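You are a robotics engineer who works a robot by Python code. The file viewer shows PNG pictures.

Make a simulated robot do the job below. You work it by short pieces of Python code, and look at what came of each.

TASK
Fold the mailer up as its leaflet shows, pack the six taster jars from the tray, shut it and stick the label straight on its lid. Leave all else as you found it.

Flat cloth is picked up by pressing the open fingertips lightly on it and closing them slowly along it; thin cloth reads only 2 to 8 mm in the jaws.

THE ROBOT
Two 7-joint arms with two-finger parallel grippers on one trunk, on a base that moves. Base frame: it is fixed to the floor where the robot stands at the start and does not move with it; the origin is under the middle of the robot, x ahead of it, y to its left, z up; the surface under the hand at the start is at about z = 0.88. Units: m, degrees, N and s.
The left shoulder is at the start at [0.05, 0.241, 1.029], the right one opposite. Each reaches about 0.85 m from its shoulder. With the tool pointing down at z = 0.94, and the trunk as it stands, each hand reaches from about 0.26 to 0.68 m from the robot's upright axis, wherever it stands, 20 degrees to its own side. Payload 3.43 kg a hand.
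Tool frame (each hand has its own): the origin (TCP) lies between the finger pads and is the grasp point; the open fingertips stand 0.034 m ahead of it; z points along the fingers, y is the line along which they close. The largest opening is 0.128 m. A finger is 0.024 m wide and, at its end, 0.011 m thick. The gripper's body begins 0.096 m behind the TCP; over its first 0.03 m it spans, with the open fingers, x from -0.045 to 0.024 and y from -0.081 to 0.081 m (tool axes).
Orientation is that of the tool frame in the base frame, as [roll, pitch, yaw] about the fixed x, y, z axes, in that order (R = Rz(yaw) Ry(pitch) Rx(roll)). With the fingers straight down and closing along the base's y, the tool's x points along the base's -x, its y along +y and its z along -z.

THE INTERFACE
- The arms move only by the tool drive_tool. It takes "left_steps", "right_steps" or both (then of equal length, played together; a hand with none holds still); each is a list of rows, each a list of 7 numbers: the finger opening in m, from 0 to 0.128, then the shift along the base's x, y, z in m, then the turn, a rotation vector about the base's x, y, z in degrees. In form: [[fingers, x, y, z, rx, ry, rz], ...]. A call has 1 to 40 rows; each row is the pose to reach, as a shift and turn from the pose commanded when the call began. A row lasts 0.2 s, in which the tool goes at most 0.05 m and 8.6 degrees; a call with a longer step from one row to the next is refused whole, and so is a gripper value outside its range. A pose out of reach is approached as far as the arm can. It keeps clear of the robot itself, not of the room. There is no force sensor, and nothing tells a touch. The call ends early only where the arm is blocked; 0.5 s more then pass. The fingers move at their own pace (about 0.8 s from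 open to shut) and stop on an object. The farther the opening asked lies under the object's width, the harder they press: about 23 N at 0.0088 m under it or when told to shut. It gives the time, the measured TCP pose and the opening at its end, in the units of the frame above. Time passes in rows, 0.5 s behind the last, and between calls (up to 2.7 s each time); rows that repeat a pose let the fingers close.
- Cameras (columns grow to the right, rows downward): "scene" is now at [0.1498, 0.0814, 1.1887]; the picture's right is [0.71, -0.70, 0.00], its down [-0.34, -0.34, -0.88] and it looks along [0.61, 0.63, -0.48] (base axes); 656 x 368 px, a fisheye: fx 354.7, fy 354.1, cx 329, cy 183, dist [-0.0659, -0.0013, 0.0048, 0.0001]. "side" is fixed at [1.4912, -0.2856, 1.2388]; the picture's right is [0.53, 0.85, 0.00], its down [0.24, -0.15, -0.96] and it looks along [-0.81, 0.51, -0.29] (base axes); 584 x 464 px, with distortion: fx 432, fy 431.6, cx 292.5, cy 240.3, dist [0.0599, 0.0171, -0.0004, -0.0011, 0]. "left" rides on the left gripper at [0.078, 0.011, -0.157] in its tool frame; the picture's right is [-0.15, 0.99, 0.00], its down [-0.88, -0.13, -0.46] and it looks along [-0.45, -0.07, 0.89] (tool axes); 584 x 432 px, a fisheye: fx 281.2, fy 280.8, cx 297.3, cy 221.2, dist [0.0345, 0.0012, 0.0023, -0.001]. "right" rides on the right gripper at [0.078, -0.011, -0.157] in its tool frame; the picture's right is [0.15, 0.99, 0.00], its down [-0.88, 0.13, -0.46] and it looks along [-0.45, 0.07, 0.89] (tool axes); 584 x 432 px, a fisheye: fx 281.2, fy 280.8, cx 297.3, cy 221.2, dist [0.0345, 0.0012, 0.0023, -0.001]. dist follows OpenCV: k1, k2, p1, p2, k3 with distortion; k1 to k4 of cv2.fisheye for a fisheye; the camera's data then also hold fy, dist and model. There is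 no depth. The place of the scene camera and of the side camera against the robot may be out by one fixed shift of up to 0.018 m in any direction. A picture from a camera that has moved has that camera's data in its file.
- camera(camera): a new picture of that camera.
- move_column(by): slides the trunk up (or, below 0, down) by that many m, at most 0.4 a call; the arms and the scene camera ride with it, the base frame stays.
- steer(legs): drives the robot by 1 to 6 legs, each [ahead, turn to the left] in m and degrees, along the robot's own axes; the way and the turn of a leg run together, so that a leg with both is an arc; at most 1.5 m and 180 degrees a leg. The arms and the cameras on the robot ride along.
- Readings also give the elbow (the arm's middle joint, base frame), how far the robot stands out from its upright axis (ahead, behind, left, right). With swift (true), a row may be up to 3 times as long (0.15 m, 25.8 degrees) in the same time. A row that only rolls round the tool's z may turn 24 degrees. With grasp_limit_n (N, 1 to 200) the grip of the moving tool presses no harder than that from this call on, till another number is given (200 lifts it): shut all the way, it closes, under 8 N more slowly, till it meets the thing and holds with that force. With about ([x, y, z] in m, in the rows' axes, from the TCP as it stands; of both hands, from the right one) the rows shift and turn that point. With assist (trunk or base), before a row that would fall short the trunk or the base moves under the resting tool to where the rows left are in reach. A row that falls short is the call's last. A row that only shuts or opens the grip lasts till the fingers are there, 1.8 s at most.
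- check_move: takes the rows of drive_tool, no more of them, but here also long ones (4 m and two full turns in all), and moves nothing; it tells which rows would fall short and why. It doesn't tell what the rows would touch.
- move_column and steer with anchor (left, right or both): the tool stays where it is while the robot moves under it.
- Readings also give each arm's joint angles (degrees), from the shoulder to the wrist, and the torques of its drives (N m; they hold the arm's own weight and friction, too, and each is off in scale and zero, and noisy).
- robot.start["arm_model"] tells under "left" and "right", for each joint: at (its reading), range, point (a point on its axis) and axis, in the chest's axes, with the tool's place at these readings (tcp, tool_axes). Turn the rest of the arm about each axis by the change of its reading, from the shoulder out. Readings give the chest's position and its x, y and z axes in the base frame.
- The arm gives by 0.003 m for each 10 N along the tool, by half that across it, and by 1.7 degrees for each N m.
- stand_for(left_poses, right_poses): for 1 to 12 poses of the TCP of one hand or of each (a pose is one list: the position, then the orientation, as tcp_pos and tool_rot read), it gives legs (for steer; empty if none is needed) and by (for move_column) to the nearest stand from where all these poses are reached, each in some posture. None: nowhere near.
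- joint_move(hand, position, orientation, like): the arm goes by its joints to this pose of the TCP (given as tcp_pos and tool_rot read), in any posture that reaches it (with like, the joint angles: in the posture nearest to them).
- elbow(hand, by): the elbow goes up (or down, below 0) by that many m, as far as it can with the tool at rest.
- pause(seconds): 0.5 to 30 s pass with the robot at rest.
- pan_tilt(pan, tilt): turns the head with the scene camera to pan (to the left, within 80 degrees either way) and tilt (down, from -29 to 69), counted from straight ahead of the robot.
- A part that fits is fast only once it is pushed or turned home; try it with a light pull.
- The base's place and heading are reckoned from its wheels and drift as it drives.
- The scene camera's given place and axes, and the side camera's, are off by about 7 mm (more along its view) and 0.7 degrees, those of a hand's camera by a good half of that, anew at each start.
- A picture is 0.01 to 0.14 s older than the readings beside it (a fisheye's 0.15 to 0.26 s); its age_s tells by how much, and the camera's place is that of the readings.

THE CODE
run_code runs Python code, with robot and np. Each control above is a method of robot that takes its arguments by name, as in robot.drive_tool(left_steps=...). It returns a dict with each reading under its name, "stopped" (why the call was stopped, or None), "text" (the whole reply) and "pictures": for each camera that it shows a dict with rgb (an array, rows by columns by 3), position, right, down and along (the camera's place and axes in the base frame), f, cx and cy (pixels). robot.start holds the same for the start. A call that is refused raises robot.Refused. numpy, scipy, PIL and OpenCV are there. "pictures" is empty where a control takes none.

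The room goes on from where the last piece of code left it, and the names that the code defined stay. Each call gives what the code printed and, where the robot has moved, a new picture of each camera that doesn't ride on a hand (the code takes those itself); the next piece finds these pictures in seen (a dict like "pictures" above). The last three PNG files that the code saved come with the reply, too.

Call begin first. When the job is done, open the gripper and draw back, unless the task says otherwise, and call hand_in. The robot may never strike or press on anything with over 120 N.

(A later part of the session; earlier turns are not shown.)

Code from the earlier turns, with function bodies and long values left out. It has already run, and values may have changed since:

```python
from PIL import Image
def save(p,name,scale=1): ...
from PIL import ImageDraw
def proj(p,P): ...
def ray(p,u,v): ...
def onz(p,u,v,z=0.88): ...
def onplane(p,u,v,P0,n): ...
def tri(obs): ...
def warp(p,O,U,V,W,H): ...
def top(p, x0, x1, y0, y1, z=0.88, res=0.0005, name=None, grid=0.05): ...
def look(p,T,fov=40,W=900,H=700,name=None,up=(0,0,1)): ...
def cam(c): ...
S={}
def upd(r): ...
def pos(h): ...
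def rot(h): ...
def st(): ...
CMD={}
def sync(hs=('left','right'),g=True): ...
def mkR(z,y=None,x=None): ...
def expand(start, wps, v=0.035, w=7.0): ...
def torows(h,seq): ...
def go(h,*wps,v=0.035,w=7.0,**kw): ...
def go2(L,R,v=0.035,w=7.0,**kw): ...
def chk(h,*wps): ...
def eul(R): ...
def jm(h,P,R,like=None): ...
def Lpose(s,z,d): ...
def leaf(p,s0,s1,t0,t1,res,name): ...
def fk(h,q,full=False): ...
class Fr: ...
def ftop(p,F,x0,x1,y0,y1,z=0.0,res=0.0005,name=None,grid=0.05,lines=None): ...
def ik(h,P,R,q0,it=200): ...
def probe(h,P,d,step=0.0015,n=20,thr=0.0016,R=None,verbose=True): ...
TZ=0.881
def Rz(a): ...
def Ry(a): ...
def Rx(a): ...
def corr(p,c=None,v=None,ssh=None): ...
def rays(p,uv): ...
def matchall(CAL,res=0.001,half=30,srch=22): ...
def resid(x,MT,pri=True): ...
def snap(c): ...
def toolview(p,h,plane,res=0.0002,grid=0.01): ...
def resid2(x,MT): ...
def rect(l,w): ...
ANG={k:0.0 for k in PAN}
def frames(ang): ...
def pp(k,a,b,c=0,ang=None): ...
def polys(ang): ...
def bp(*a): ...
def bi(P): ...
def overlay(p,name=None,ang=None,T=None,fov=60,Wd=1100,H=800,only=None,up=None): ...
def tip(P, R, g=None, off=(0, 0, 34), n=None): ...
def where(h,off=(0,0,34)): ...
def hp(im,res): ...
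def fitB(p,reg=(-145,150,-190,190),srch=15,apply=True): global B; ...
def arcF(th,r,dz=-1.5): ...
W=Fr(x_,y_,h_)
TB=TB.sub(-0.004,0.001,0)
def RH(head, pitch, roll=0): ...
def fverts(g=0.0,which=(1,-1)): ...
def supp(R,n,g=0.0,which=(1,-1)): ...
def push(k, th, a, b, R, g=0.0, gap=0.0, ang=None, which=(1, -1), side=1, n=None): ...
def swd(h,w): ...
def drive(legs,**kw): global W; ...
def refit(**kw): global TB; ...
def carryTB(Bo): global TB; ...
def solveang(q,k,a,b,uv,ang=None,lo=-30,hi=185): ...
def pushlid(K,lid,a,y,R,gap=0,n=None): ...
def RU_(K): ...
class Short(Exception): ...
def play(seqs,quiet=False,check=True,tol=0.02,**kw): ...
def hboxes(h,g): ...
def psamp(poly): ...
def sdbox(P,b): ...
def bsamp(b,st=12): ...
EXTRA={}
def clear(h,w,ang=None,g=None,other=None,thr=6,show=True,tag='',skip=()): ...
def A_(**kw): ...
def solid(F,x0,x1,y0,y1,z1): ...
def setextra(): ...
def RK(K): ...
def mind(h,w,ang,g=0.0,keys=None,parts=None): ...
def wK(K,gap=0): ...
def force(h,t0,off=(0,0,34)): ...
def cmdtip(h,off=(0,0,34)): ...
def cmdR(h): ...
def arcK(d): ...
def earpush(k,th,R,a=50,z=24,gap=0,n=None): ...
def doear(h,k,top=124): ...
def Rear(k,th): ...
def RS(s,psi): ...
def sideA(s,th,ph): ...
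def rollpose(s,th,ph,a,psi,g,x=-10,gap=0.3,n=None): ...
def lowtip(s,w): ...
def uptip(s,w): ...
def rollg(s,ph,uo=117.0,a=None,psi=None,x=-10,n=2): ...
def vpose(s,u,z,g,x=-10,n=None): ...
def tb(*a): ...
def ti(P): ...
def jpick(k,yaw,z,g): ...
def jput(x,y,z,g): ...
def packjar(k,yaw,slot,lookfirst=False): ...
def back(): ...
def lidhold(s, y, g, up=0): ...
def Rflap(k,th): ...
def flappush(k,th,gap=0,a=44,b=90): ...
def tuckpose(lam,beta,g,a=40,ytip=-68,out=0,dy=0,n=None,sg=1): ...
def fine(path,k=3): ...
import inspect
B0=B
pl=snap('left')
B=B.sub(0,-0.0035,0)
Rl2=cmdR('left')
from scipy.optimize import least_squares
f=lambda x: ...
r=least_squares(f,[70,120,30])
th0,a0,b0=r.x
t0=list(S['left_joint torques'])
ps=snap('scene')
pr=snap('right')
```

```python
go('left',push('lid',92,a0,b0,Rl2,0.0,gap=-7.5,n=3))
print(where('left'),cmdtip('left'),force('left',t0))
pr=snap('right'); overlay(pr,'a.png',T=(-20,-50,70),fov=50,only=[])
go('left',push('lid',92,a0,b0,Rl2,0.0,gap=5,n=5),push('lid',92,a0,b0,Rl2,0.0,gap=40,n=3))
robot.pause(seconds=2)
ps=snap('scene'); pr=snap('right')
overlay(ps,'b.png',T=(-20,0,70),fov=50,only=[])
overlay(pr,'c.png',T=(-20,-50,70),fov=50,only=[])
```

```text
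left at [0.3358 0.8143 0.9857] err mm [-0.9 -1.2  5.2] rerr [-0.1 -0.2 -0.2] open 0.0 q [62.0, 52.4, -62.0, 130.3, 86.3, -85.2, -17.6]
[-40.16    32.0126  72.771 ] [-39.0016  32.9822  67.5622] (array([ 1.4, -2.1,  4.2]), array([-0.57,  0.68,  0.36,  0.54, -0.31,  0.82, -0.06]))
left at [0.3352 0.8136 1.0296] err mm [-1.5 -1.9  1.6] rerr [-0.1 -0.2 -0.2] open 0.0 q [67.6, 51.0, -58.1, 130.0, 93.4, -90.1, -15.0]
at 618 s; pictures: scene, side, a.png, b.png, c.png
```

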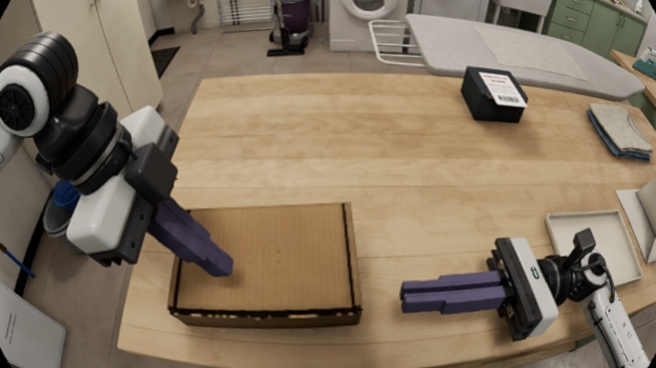

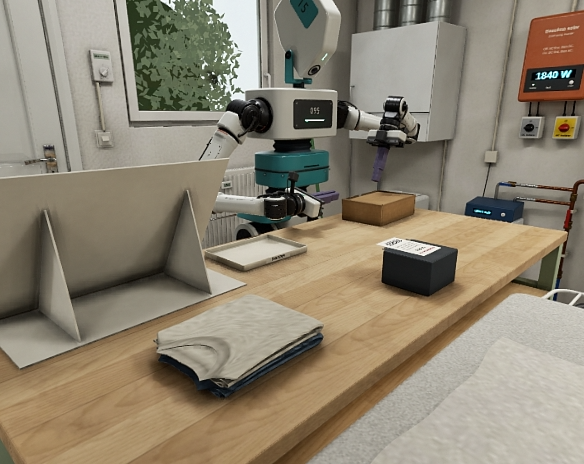

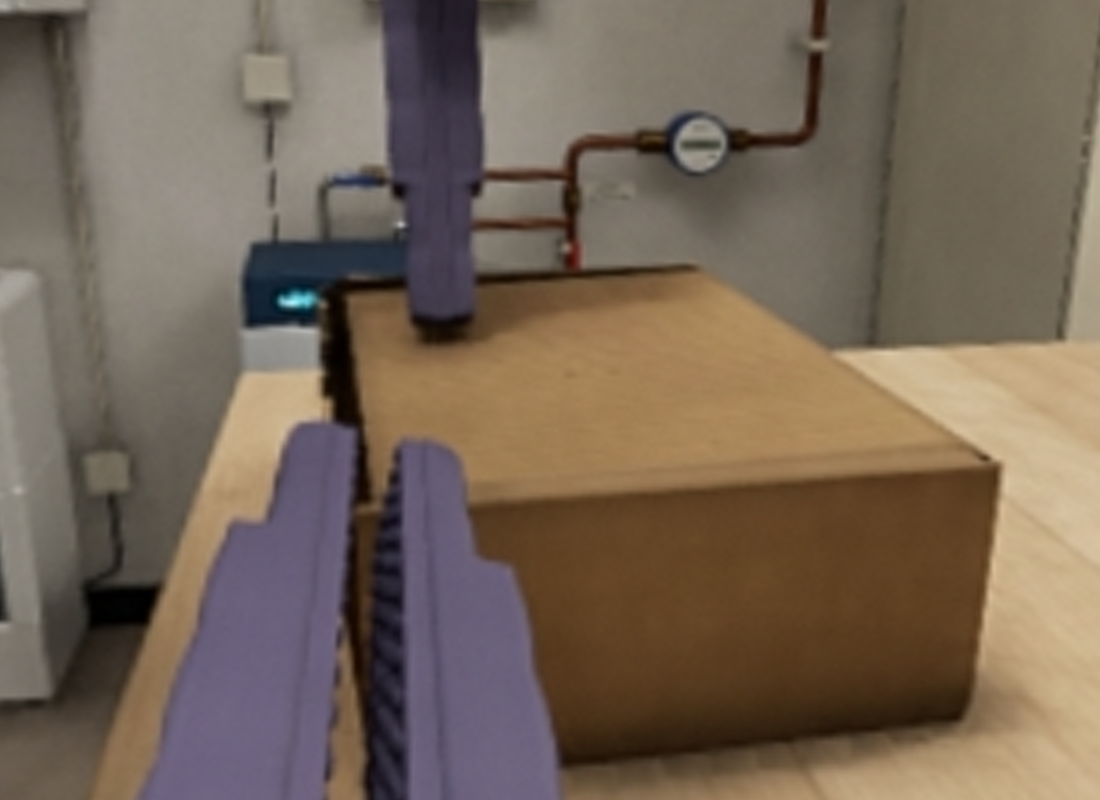

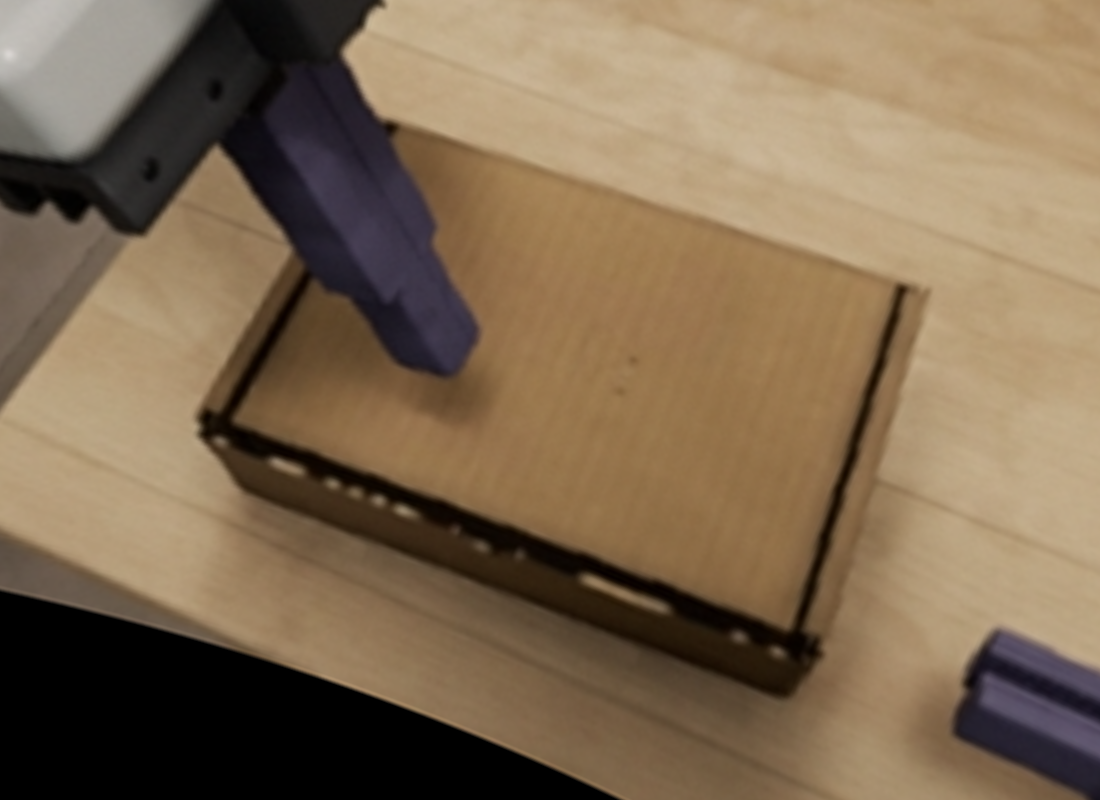

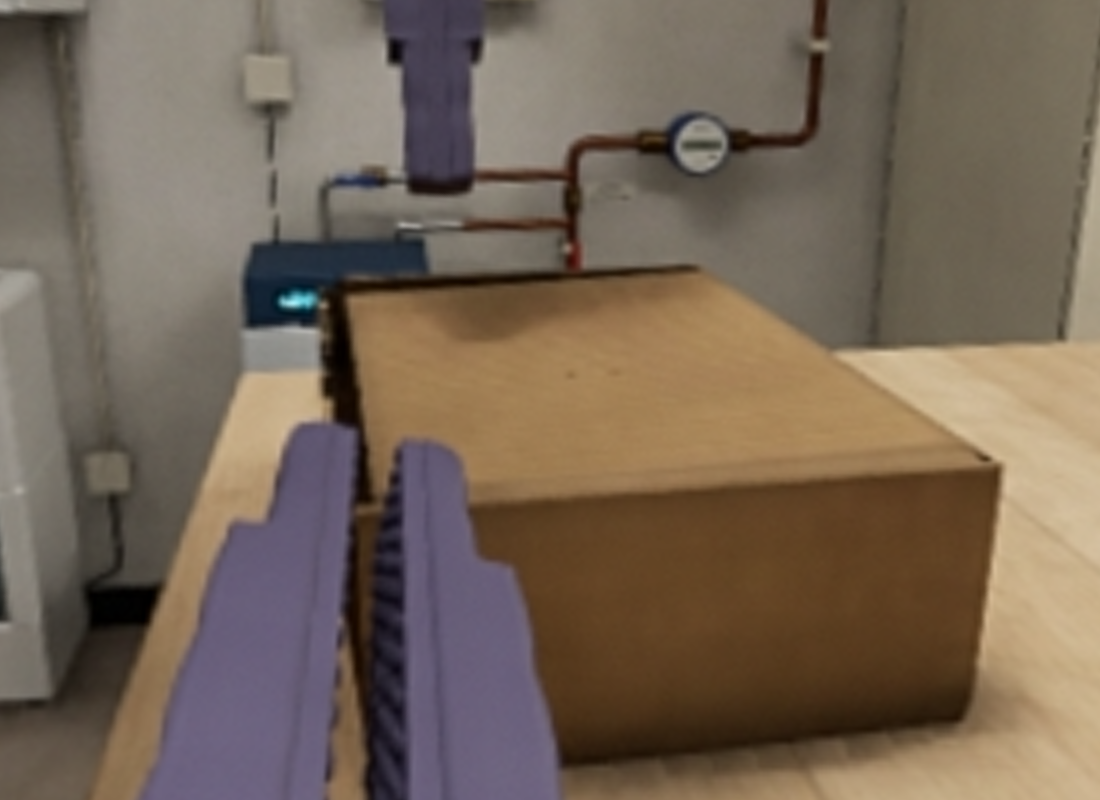

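```python
ANG['lid']=92.5
go('left',tip((-40,120,200),RH(-90,60),0.0))
Pn=cmdtip('right'); go('right',tip(Pn+np.array([0,-10,70]),cmdR('right'),0.007))
st()
print(robot.start['arm_model']['right'])
print(ti(bp(0,0,0)), B.yaw, TB.yaw, W.yaw)
```

```text
left at [0.3079 0.9023 1.1124] err mm [ 0.5 -0.9  2. ] rerr [-0.2 -0.3 -0.3] open 0.0 q [65.7, 74.4, -42.1, 126.9, 116.9, -87.9, -32.7]
right at [0.3786 0.5701 1.0425] err mm [ 0.3 -0.   1. ] rerr [ 0.2 -0.1 -0. ] open 0.0062 q [-9.4, 46.1, -2.6, 119.7, -48.6, 66.8, -65.5]
left [0.3075, 0.9022, 1.1125] [179.9, 30.2, 107.1] open 0.0 q [65.8, 74.4, -42.1, 126.9, 116.9, -88.0, -32.6] elb [0.0386, 1.165, 1.1947]
right [0.3786, 0.5701, 1.0425] [-89.3, -76.1, 13.8] open 0.0062 q [-9.4, 46.1, -2.6, 119.7, -48.6, 66.8, -65.5] elb [0.192, 0.1686, 1.0042]
t 620.3 base [0.0373, 0.6048, 14.9] chest [0.0391, 0.6089, 1.2207] stopped None
{'at': [128.67, -6.64, -86.26, 44.63, 119.94, -115.17, 59.46], 'range': [[-66.0, 170.0], [-23.0, 147.0], [-147.0, 147.0], [2.0, 144.0], [-164.0, 164.0], [-115.0, 115.0], [-172.0, 172.0]], 'point': [[0.05, -0.1768, 0.0], [0.05, -0.2412, 0.0], [0.1221, -0.2304, 0.0577], [0.2878, -0.1855, 0.192], [0.3447, -0.1232, 0.242], [0.4385, 0.0356, 0.329], [0.4386, 0.0357, 0.274]], 'axis': [[0.0, -1.0, 0.0], [0.6249, 0.0, -0.7807], [0.7755, 0.1156, 0.6207], [-0.6176, -0.0647, 0.7838], [0.46, 0.7787, 0.4268], [0.861, -0.5085, -0.0002], [0.0007, 0.0015, -1.0]], 'slides': [False, False, False, False, False, False, False], 'tcp': [0.4387, 0.036, 0.093], 'tool_axes': [[-1.0, 0.0004, -0.0007], [0.0004, 1.0, 0.0015], [0.0007, 0.0015, -1.0]]}
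[ 131.3382 -221.8201    0.    ] 17.50465268110691 14.329306002109519 15.2
at 620 s; pictures: scene, side
```

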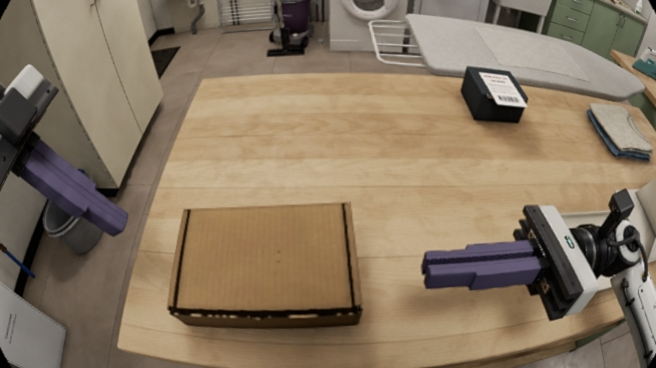

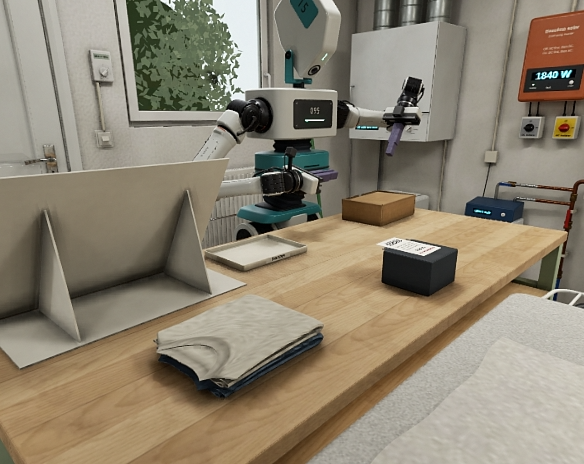

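```python
ps=snap('scene'); pd=snap('side')
T=tb(530,-680,70)
look(ps,T,20,900,700,'a.png'); look(pd,T,20,900,700,'b.png')
print(ti(np.array(S['right_elbow'])), ti(pos('right')))
print({k:(ti(v).min(0),ti(v).max(0)) for k,v in EXTRA.items()})
def ttip(P,R,g=None,off=(0,0,34),n=None):
    Rw=TB.R(R); w=(tb(P)-Rw.apply(np.array(off)/1000),Rw,g); return w if n is None else w+(n,)
def simq(h,wps,q=None,start=None,v=0.02,w=5,every=4):
    q=np.array(S[h+'_joint angles'] if q is None else q,float)
    seq=expand(start or CMD[h],wps,v,w)
    for i,(p,R,g) in enumerate(seq):
        q,e=ik(h,p,R,q)
        if i%every==0 or i==len(seq)-1 or e>1e-3:
            pts=fk(h,q,True)[2]; print(i,np.round(q),'e %.3f'%e,'elb',np.round(ti(pts[3])))
    return q
CU=lambda head,pitch,roll=0: RH(head,pitch,180+roll)
print(np.round(TB.Rz.inv().apply(rot('right').as_matrix().T),2), np.round(CU(90,0).as_matrix().T,2))
q=simq('right',[ttip((250,-480,220),CU(45,15)),ttip((420,-640,180),CU(0,20))])
```

```text
[-209.7592 -770.4187  123.2   ] [  70.4046 -427.5921  161.5   ]
{'tray': (array([  62., -935.,    0.]), array([ 240., -685.,   20.])), 'labelbox': (array([ 470., -750.,    0.]), array([ 600., -612.,   85.]))}
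[[ 0.24 -0.    0.97]
 [ 0.97  0.   -0.24]
 [-0.    1.    0.  ]] [[-0.  0.  1.]
 [ 1. -0.  0.]
 [ 0.  1. -0.]]
0 [-10.  48.  -1. 121. -50.  63. -63.] e 0.000 elb [-209. -776.  130.]
4 [-10.  55.   6. 126. -60.  47. -51.] e 0.000 elb [-205. -803.  164.]
8 [ -5.  71.   1. 130. -81.  26. -25.] e 0.000 elb [-182. -840.  239.]
12 [   7.   68.   -7.  128. -119.   30.   12.] e 0.000 elb [-160. -833.  224.]
16 [  15.   55.  -10.  121. -141.   45.   24.] e 0.000 elb [-126. -796.  169.]
20 [  25.   43.  -14.  110. -159.   56.   30.] e 0.000 elb [ -79. -754.  140.]
at 620 s; pictures: a.png, b.png
```

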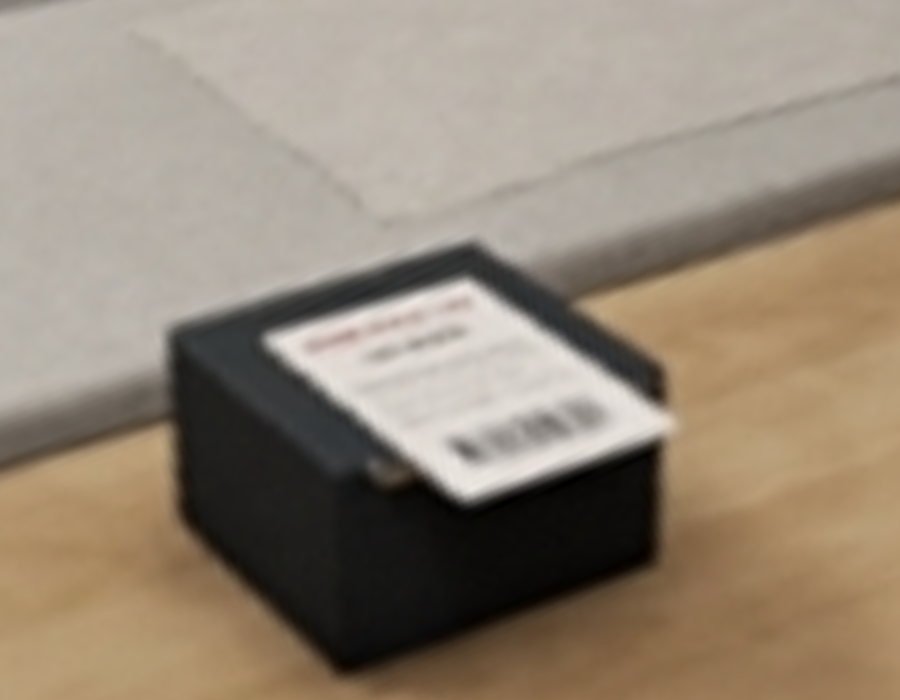

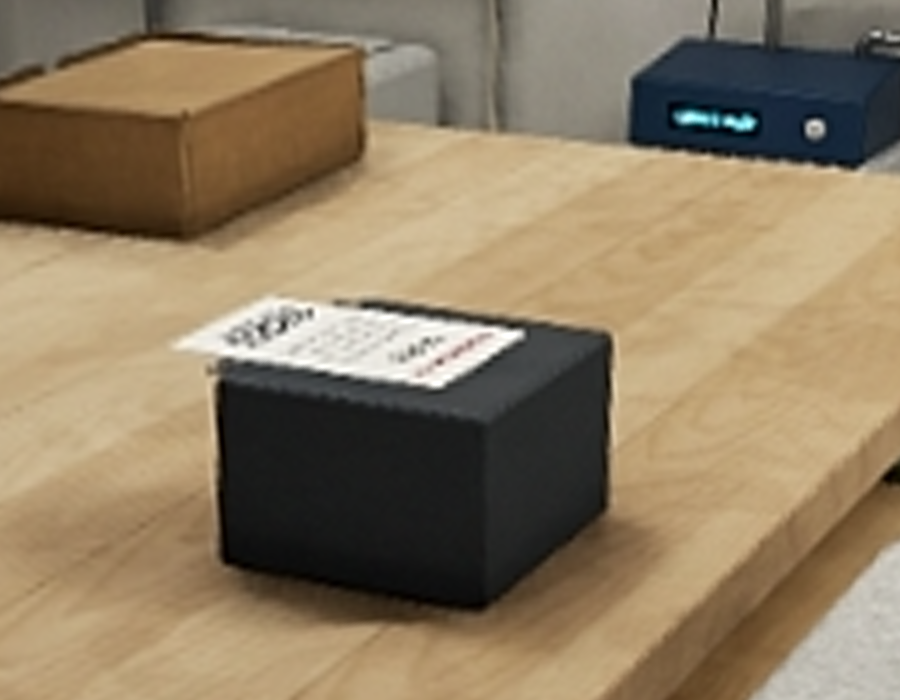

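```python
wA=ttip((230,-480,260),CU(45,15),0.007)
q=simq('right',[wA],every=50)
wB=ttip((380,-600,270),CU(0,25),0.007)
qn,e=ik('right',wB[0],wB[1],[40,45,-20,100,20,-50,-150]); print(np.round(qn),e,ti(fk('right',qn,True)[2][3]))
q2=simq('right',[ttip((530,-680,130),CU(0,40))],q=qn,start=wB,every=3)
for t in np.linspace(0,1,9):
    qq=q+(qn-q)*t; p,Rc,pts,axs=fk('right',qq,True); print(np.round(ti(p+Rc@[0,0,0.034])),np.round(ti(pts[3])))
```

```text
0 [-10.  48.   0. 122. -50.  63. -63.] e 0.000 elb [-210. -777.  132.]
9 [-17.  82.  18. 135. -90.  21.  -5.] e 0.000 elb [-185. -855.  300.]
[  44.   46.  -21.  120.   30.  -80. -144.] 0.00018478172998163627 [ -29.4166 -763.8934  193.3687]
0 [  44.   46.  -21.  116.   31.  -78. -146.] e 0.000 elb [ -28. -762.  192.]
3 [  46.   44.  -24.  104.   33.  -72. -152.] e 0.000 elb [ -18. -753.  192.]
6 [  49.   40.  -26.   89.   35.  -68. -159.] e 0.000 elb [   1. -739.  196.]
9 [  55.   36.  -29.   72.   37.  -62. -167.] e 0.000 elb [  27. -717.  207.]
10 [  58.   34.  -29.   64.   38.  -61. -171.] e 0.000 elb [  37. -708.  214.]
[ 230. -480.  260.] [-185. -855.  300.]
[ 246. -485.  345.] [-184. -851.  276.]
[ 265. -524.  420.] [-176. -844.  253.]
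[ 288. -584.  465.] [-162. -836.  231.]
[ 315. -646.  471.] [-143. -825.  213.]
[ 346. -687.  441.] [-119. -813.  199.]
[ 374. -692.  387.] [ -91. -798.  191.]
[ 388. -660.  325.] [ -61. -782.  189.]
[ 380. -600.  270.] [ -29. -764.  193.]
at 620 s; pictures: none, as the robot has not moved
```

```python
go('right',wA)
jm('right',wB[0],wB[1],like=qn)
for roll in (-90,90):
    w=ttip((470,-680,85),CU(0,6,roll)); 
    qq,e=ik('right',w[0],w[1],np.array(S['right_joint angles'])+[0,0,0,0,0,0,90 if roll>0 else 270]); print(roll,np.round(qq),e,np.round(CU(0,6,roll).apply([1,0,0]),2))
w=ttip((500,-680,150),CU(0,35),0.11)
go('right',w)
st()
p1=snap('right'); look(p1,tb(520,-680,80),45,1000,800,'a.png')
ftop(p1,TB,0.40,0.66,-0.81,-0.55,0.082,0.0003,'b.png',0.02)
```

```text
right at [0.5277 0.5306 1.1509] err mm [-1.7  0.   1.1] rerr [ 0.1 -0.4  0.1] open 0.0062 q [-16.0, 81.0, 17.7, 135.3, -89.5, 22.0, -6.0]
right jm [0.6914 0.4723 1.166 ] err [0.  0.2 0.6] q [52.2, 56.7, -34.8, 120.1, 34.3, -73.2, -133.6] elb [0.3598, 0.1841, 1.1245] None
-90 [ 21.  41. -24.  85. -20. -16. 155.] 8.096030920821393e-06 [ 0.  1. -0.]
90 [ 21.  41. -24.  85. -20. -16. -25.] 8.066552059480538e-06 [-0. -1.  0.]
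right at [0.8305 0.4249 1.0496] err mm [ 0.2 -0.1 -0.9] rerr [ 0.1 -0.1  0.1] open 0.1092 q [56.5, 46.6, -41.9, 79.1, 43.1, -54.2, -156.6]
left [0.3075, 0.9023, 1.1125] [179.9, 30.2, 107.1] open 0.0 q [65.6, 74.5, -42.2, 126.9, 116.8, -87.9, -32.7] elb [0.0376, 1.1645, 1.1942]
right [0.8305, 0.4249, 1.0496] [-179.9, -55.1, 14.3] open 0.1092 q [56.5, 46.6, -41.9, 79.1, 43.1, -54.2, -156.6] elb [0.3903, 0.2313, 1.1093]
t 627.2 base [0.0373, 0.6048, 14.9] chest [0.0382, 0.6075, 1.2202] stopped None
at 627 s; pictures: scene, side, a.png, b.png
```

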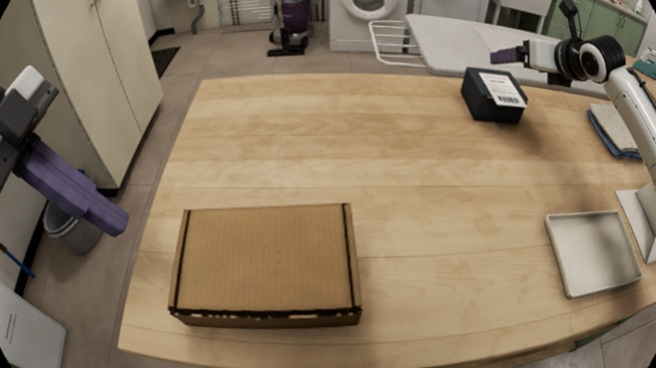

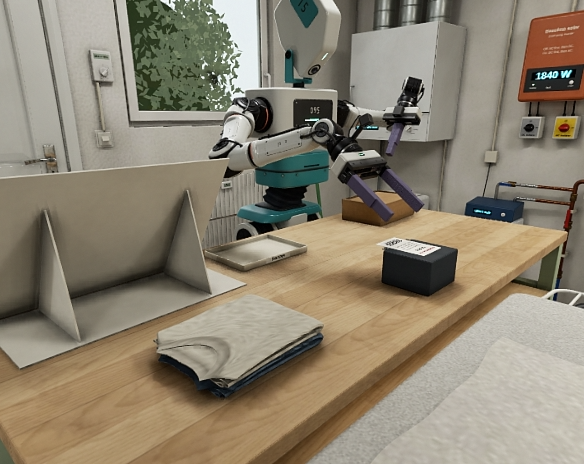

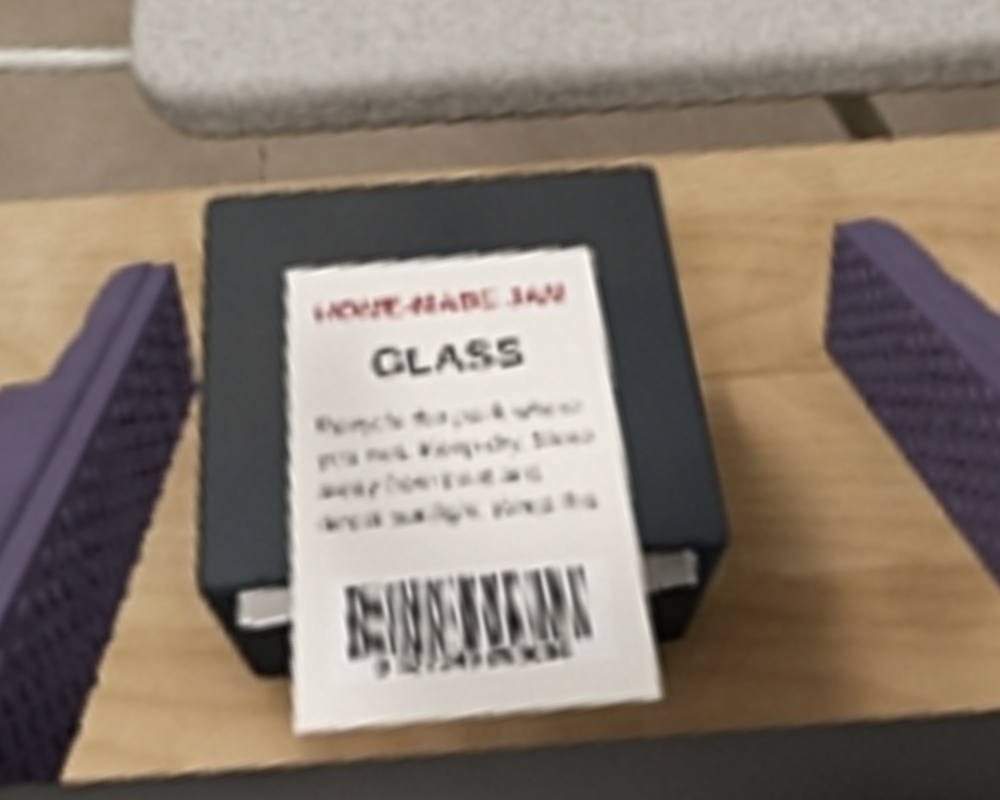

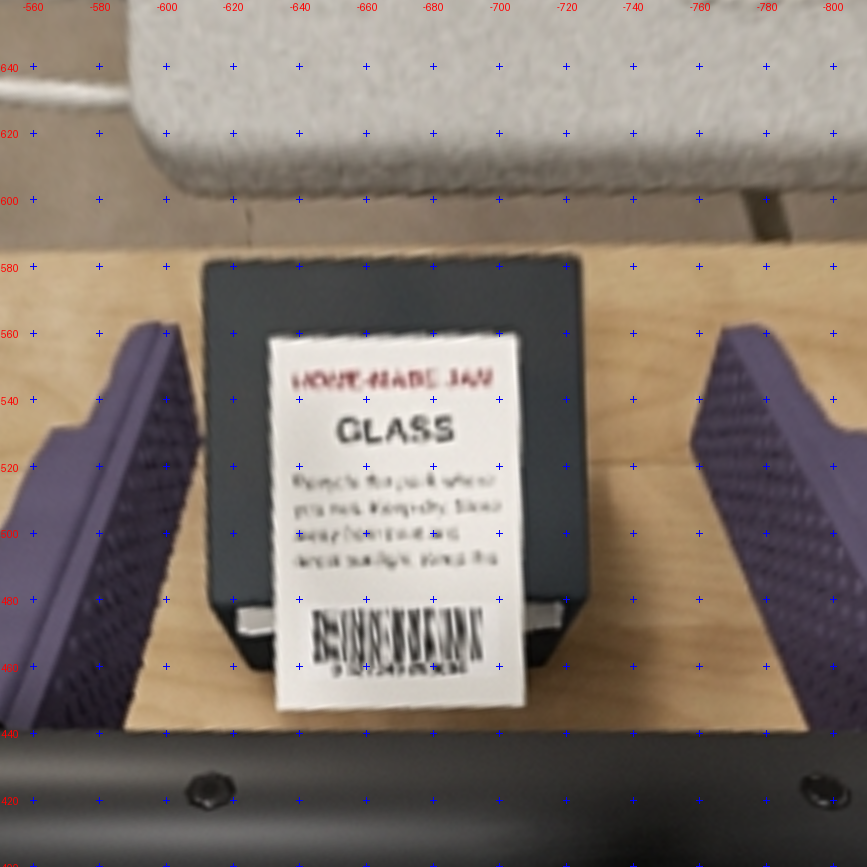

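```python
w1=ttip((430,-660,170),CU(0,28,60),0.06); w2=ttip((405,-670,110),CU(0,10,90),0.04)
q=simq('right',[w1,w2],every=5)
go('right',w1); p2=snap('right')
go('right',w2); p3=snap('right'); st()
look(p2,tb(500,-670,80),45,1000,800,'a.png'); look(p3,tb(480,-670,80),50,1000,800,'b.png')
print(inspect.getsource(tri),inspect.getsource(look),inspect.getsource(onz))
```

```text
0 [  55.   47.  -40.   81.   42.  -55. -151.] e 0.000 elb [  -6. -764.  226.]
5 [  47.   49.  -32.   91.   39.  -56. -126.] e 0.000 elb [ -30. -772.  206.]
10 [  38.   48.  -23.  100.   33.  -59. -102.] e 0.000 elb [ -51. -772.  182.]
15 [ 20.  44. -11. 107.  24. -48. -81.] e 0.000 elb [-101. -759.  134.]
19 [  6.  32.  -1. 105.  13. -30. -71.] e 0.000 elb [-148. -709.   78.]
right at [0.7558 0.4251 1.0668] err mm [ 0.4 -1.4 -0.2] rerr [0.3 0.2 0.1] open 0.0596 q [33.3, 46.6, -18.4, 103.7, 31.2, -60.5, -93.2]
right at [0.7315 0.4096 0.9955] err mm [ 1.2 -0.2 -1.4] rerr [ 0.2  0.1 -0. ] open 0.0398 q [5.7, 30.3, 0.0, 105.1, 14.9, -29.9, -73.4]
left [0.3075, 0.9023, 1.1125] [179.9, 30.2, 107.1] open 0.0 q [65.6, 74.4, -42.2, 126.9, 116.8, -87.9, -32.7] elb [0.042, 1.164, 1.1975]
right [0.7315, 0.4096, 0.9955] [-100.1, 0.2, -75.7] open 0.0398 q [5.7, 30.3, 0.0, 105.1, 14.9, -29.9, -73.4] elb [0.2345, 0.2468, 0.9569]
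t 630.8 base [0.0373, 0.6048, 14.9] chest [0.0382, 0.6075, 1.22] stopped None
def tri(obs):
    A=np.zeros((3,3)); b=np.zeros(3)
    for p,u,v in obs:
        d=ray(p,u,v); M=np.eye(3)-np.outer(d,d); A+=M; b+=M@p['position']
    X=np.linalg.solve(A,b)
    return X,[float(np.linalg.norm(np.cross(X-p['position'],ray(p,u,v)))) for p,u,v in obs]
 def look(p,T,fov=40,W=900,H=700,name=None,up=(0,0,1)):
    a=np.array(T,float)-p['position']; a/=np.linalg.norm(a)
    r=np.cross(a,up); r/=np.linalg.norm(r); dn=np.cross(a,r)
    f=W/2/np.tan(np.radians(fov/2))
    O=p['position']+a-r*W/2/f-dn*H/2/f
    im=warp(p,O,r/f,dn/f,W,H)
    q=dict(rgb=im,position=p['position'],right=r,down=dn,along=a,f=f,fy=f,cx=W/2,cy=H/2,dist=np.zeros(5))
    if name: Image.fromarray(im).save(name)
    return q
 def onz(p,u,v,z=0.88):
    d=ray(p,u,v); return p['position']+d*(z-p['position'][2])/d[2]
at 631 s; pictures: scene, side, a.png, b.png
```

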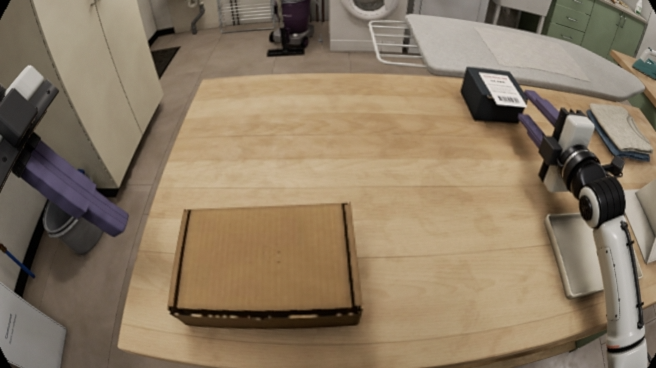

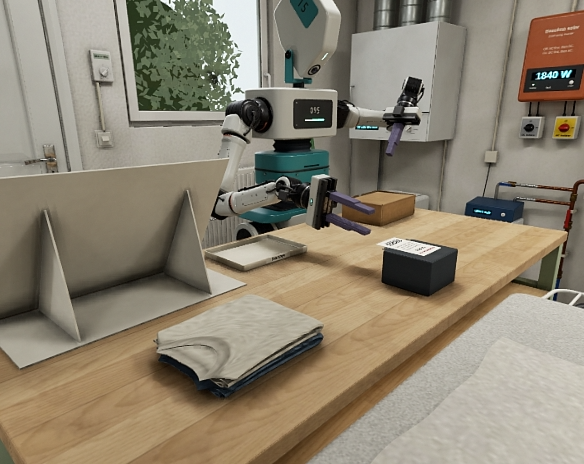

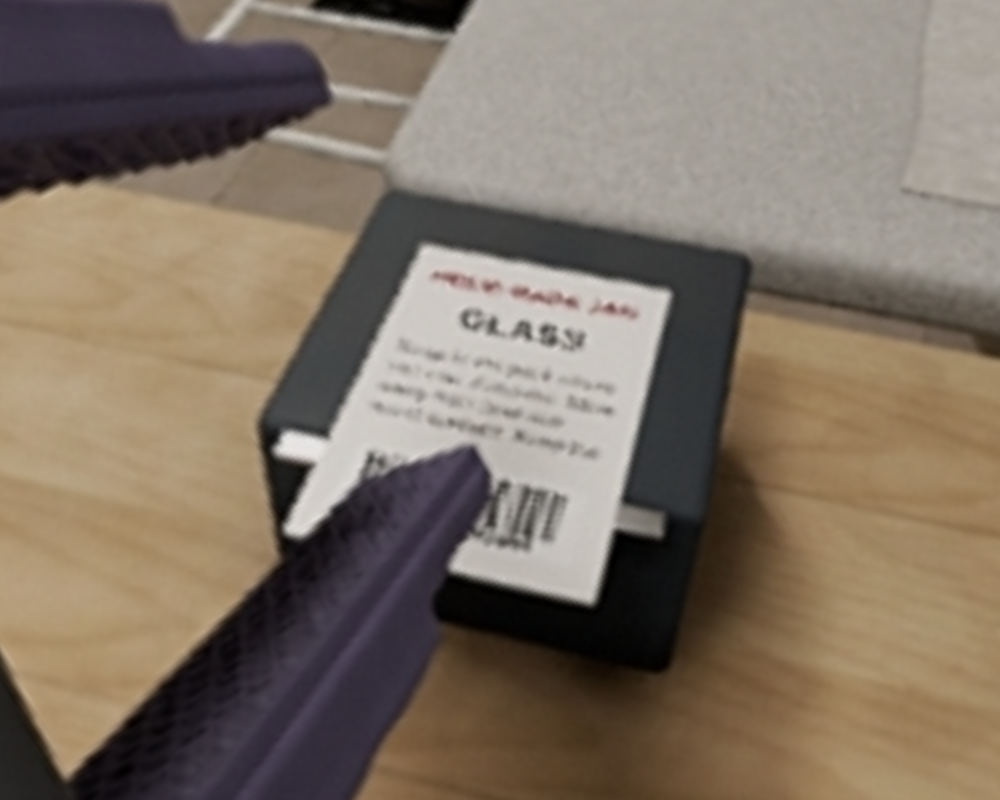

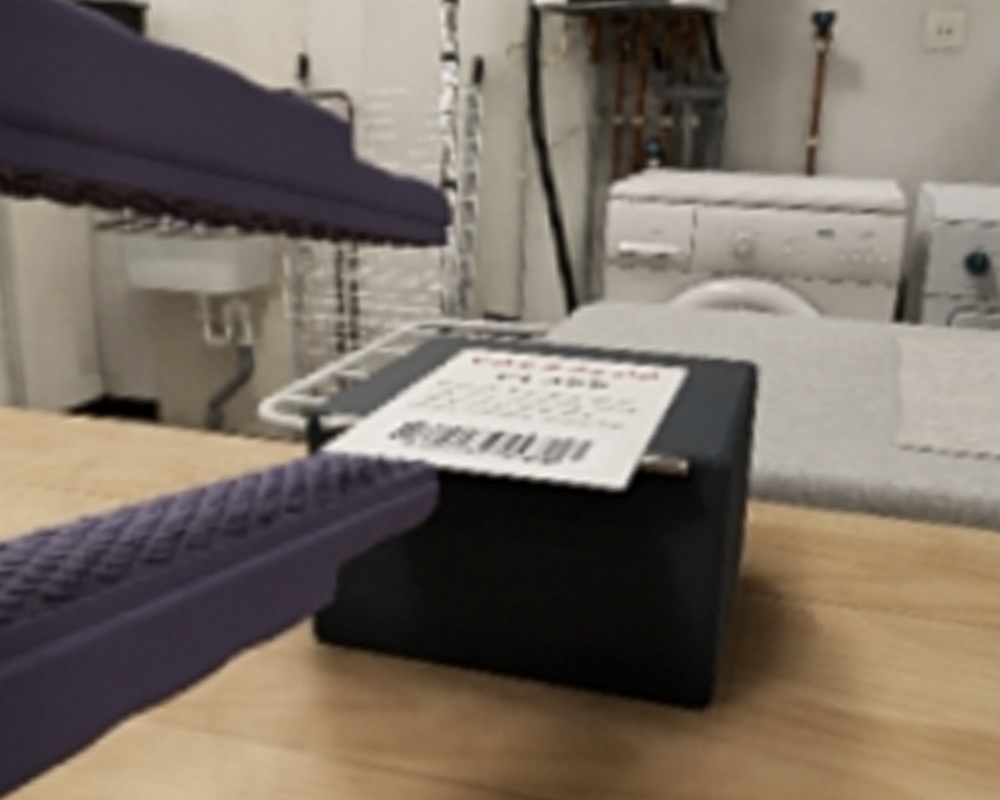

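```python
q1=look(p1,tb(520,-680,80),45,1000,800); q2=look(p2,tb(500,-670,80),45,1000,800); q3=look(p3,tb(480,-670,80),50,1000,800)
obs={'BL':[(q1,285,269),(q2,422,243),(q3,462,350)],'BR':[(q1,589,246),(q2,673,289),(q3,687,366)],
     'FR':[(q1,663,698),(q2,596,606),(q3,626,490)],'FL':[(q1,295,735),(q2,283,534),(q3,320,451)],
     'barR':[(q1,698,582),(q2,665,537),(q3,688,472)],'barL':[(q1,241,629),(q2,273,457)]}
LC={}
for k,o in obs.items():
    X,r=tri(o); LC[k]=ti(X); print(k,np.round(ti(X),1),np.round(np.array(r)*1000,1))
print(np.linalg.norm(LC['BL']-LC['BR']),np.linalg.norm(LC['FL']-LC['FR']),np.linalg.norm(LC['BL']-LC['FL']),np.linalg.norm(LC['BR']-LC['FR']))
print('dispenser foot', ti(onz(q3,710,708,TZ)), ti(onz(q3,316,640,TZ)))
```

```text
BL [ 564.9 -628.9   73.9] [0.6 1.4 0.9]
BR [ 566.3 -706.7   72.6] [0.3 1.2 1.4]
FR [ 451.1 -708.5   68.8] [1. 2. 1.]
FL [ 449.2 -630.9   71.9] [0.7 1.9 1.3]
barR [ 477.3 -720.2   66.2] [1.3 1.6 0.5]
barL [ 471.1 -619.1   74.4] [1.5 1.5]
77.82060873417775 77.71401415783818 115.70805693638728 115.2519264299619
dispenser foot [ 478.4074 -729.1711    0.    ] [ 482.1818 -611.223     0.    ]
at 631 s; pictures: none, as the robot has not moved
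```

```python
r=upd(robot.elbow(hand='right',by=0.10)); print(r['text'][:200]); sync(['right'],g=False); st()
print('elbow TB',ti(np.array(S['right_elbow'])))
Rg=CU(1.0,6,90)
wp=ttip((432,-669.5,80),Rg,0.024)
q=simq('right',[wp,ttip((465,-669,72),CU(1.0,4,90))],every=2)
```

```text
clock: 632.2
left_tcp_pos: [0.3075, 0.9022, 1.1126]
left_tool_rot: [179.9, 30.2, 107.1]
left_opening: 0.0
left_joint angles: [65.6, 74.5, -42.2, 127.0, 116.8, -87.8, -32.8]
left_joint torques: [7.09, 
left [0.3075, 0.9022, 1.1126] [179.9, 30.2, 107.1] open 0.0 q [65.6, 74.5, -42.2, 127.0, 116.8, -87.8, -32.8] elb [0.0398, 1.1634, 1.1958]
right [0.7317, 0.4096, 0.9957] [-100.0, 0.0, -75.7] open 0.0398 q [14.5, 56.0, -27.9, 105.1, -14.9, -30.1, -16.7] elb [0.2735, 0.1632, 1.0535]
t 632.2 base [0.0373, 0.6048, 14.9] chest [0.0381, 0.6075, 1.2206] stopped None
elbow TB [-132.1312 -795.8215  172.5   ]
0 [ 15.  53. -27. 101. -19. -27. -16.] e 0.000 elb [-129. -788.  155.]
2 [ 14.  45. -24.  93. -28. -19. -15.] e 0.000 elb [-124. -761.  127.]
4 [ 19.  38. -22.  83. -33. -13. -15.] e 0.000 elb [ -99. -731.  109.]
at 632 s; pictures: scene, side
```

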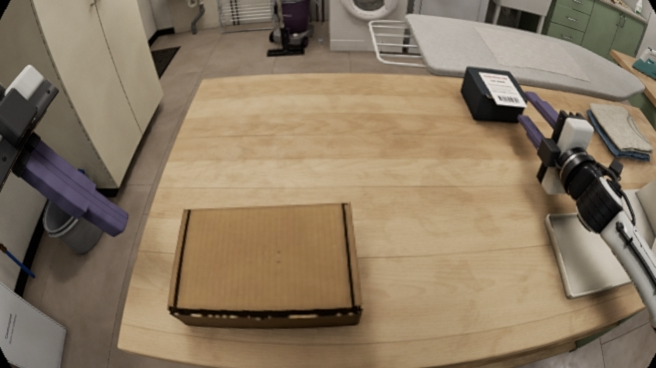

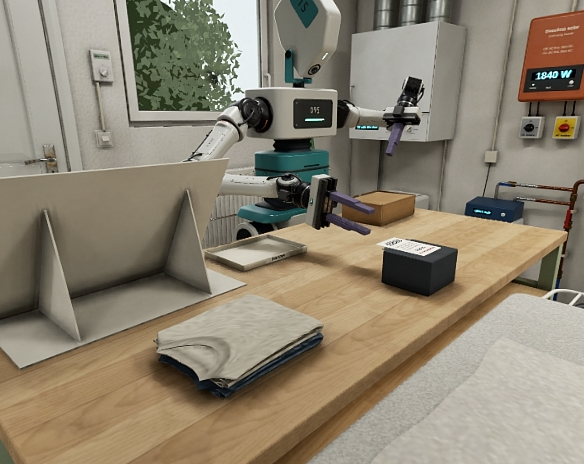

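```python
go('right',ttip((432,-669.5,76),CU(1.0,6,90),0.024,n=5))
tw=lambda h,off=(0,0,34): ti(pos(h)+rot(h).apply(np.array(off)/1000))
print(tw('right'),ti(np.array(S['right_elbow'])))
p4=snap('right'); pd=snap('side')
q4=look(p4,tb(470,-670,72),40,1000,800,'a.png'); look(pd,tb(370,-670,60),22,1100,700,'b.png')
def drawpts(q,pts,name,closed=True):
    im=Image.fromarray(q['rgb']); d=ImageDraw.Draw(im)
    for P in pts:
        uv=proj(q,np.array(P)); d.line([tuple(v) for v in uv]+([tuple(uv[0])] if closed else []),fill=(0,255,255),width=1)
    im.save(name)
drawpts(q4,[[tb(*LC[k]) for k in('BL','BR','FR','FL')]],'a.png')
```

```text
right at [0.7549 0.4167 0.9621] err mm [-1.3  0.4  1.5] rerr [ 0.1  0.1 -0.1] open 0.024 q [13.1, 44.5, -23.0, 93.2, -28.2, -18.7, -14.8]
[ 430.8355 -668.8319   77.487 ] [-122.858  -756.2866  124.7   ]
at 634 s; pictures: scene, side, b.png, a.png
```

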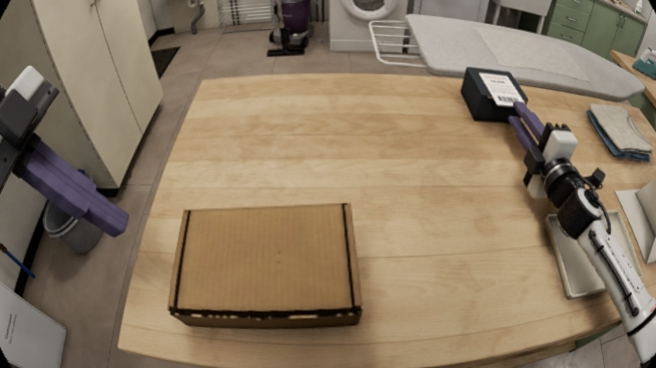

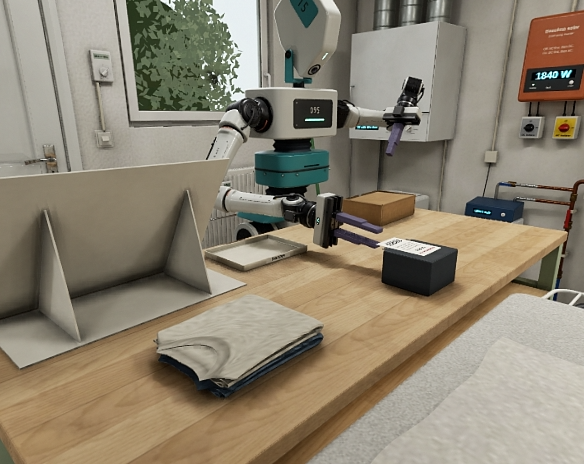

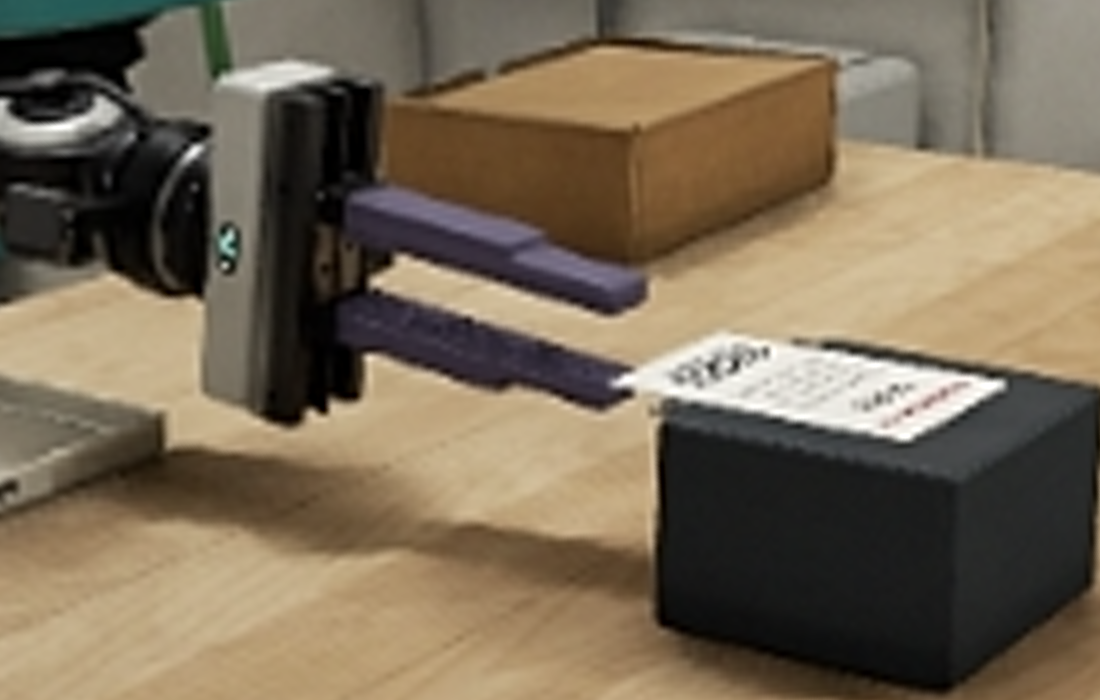

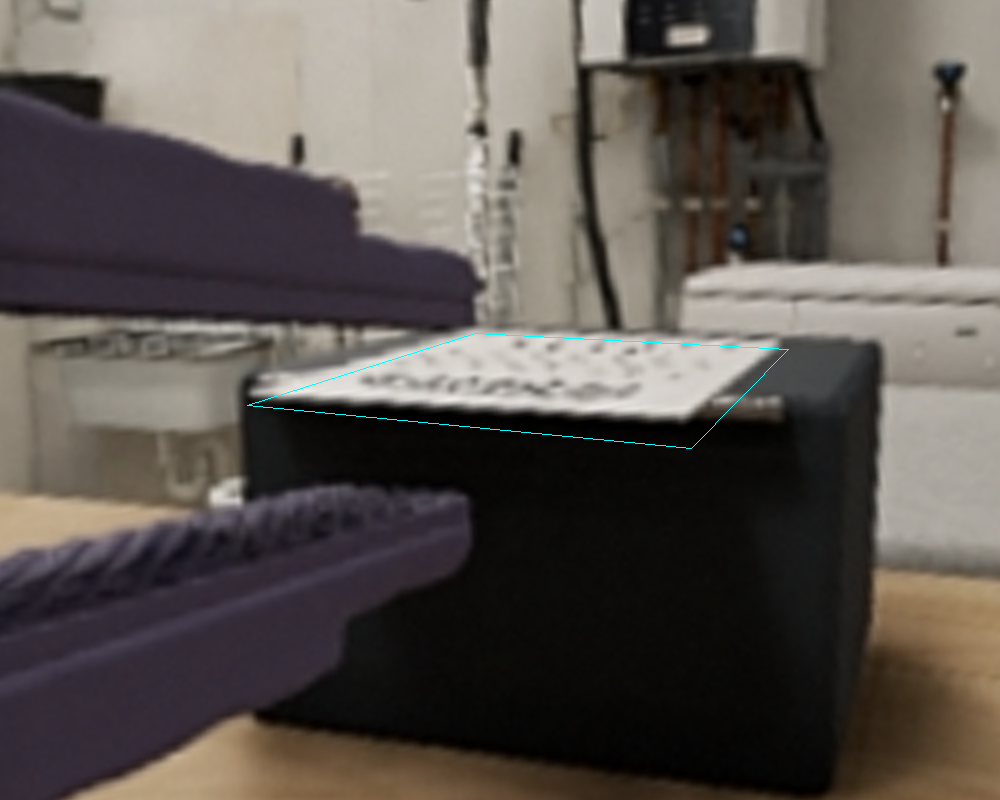

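```python
obs={'BL':[(q1,285,269),(q4,474,331)],'BR':[(q1,589,246),(q4,781,341)],'FR':[(q1,663,698),(q4,688,420)],'FL':[(q1,295,735),(q4,252,398)],'barR':[(q1,698,582),(q4,782,415)]}
for k,o in obs.items():
    X,r=tri(o); LC[k]=ti(X); print(k,np.round(ti(X),1),np.round(np.array(r)*1000,1))
# finger-tip corners projected
R_=rot('right'); P_=pos('right'); g=S['right_opening']*500
for s in(1,-1): print(proj(q4,np.array([P_+R_.apply(np.array([12,s*g,34])/1000)])))
print(ti(p4['position']))
```

```text
BL [ 563.8 -629.2   74.7] [0.3 0.3]
BR [ 564.6 -705.6   74.9] [0.5 0.5]
FR [ 450.2 -708.5   73.5] [0.3 0.3]
FL [ 448.8 -632.    73.4] [0.2 0.2]
barR [ 475.5 -719.7   71.3] [0.8 0.8]
[[475.8503 483.1951]]
[[481.6459 321.4427]]
[ 242.8994 -752.6176  107.0151]
at 634 s; pictures: none, as the robot has not moved
```

```python
Rg=CU(1.4,3,90)
go('right',ttip((440,-670.4,72.8),Rg,0.018,n=4),ttip((466,-669.9,72.8),Rg,0.018,n=6))
print(tw('right'),ti(np.array(S['right_elbow'])))
robot.pause(seconds=0.5)
p4=snap('right'); pd=snap('side')
q4=look(p4,tb(470,-670,72),40,1000,800,'a.png'); look(pd,tb(420,-670,60),22,1100,700,'b.png')
```

```text
right at [0.7885 0.425  0.9567] err mm [-0.7  1.   1.1] rerr [ 0. -0. -0.] open 0.0176 q [17.5, 36.4, -19.6, 82.7, -35.4, -10.5, -14.9]
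[ 465.5846 -668.8138   73.9206] [ -99.7593 -726.0631  104.    ]
at 636 s; pictures: scene, side, a.png, b.png
```

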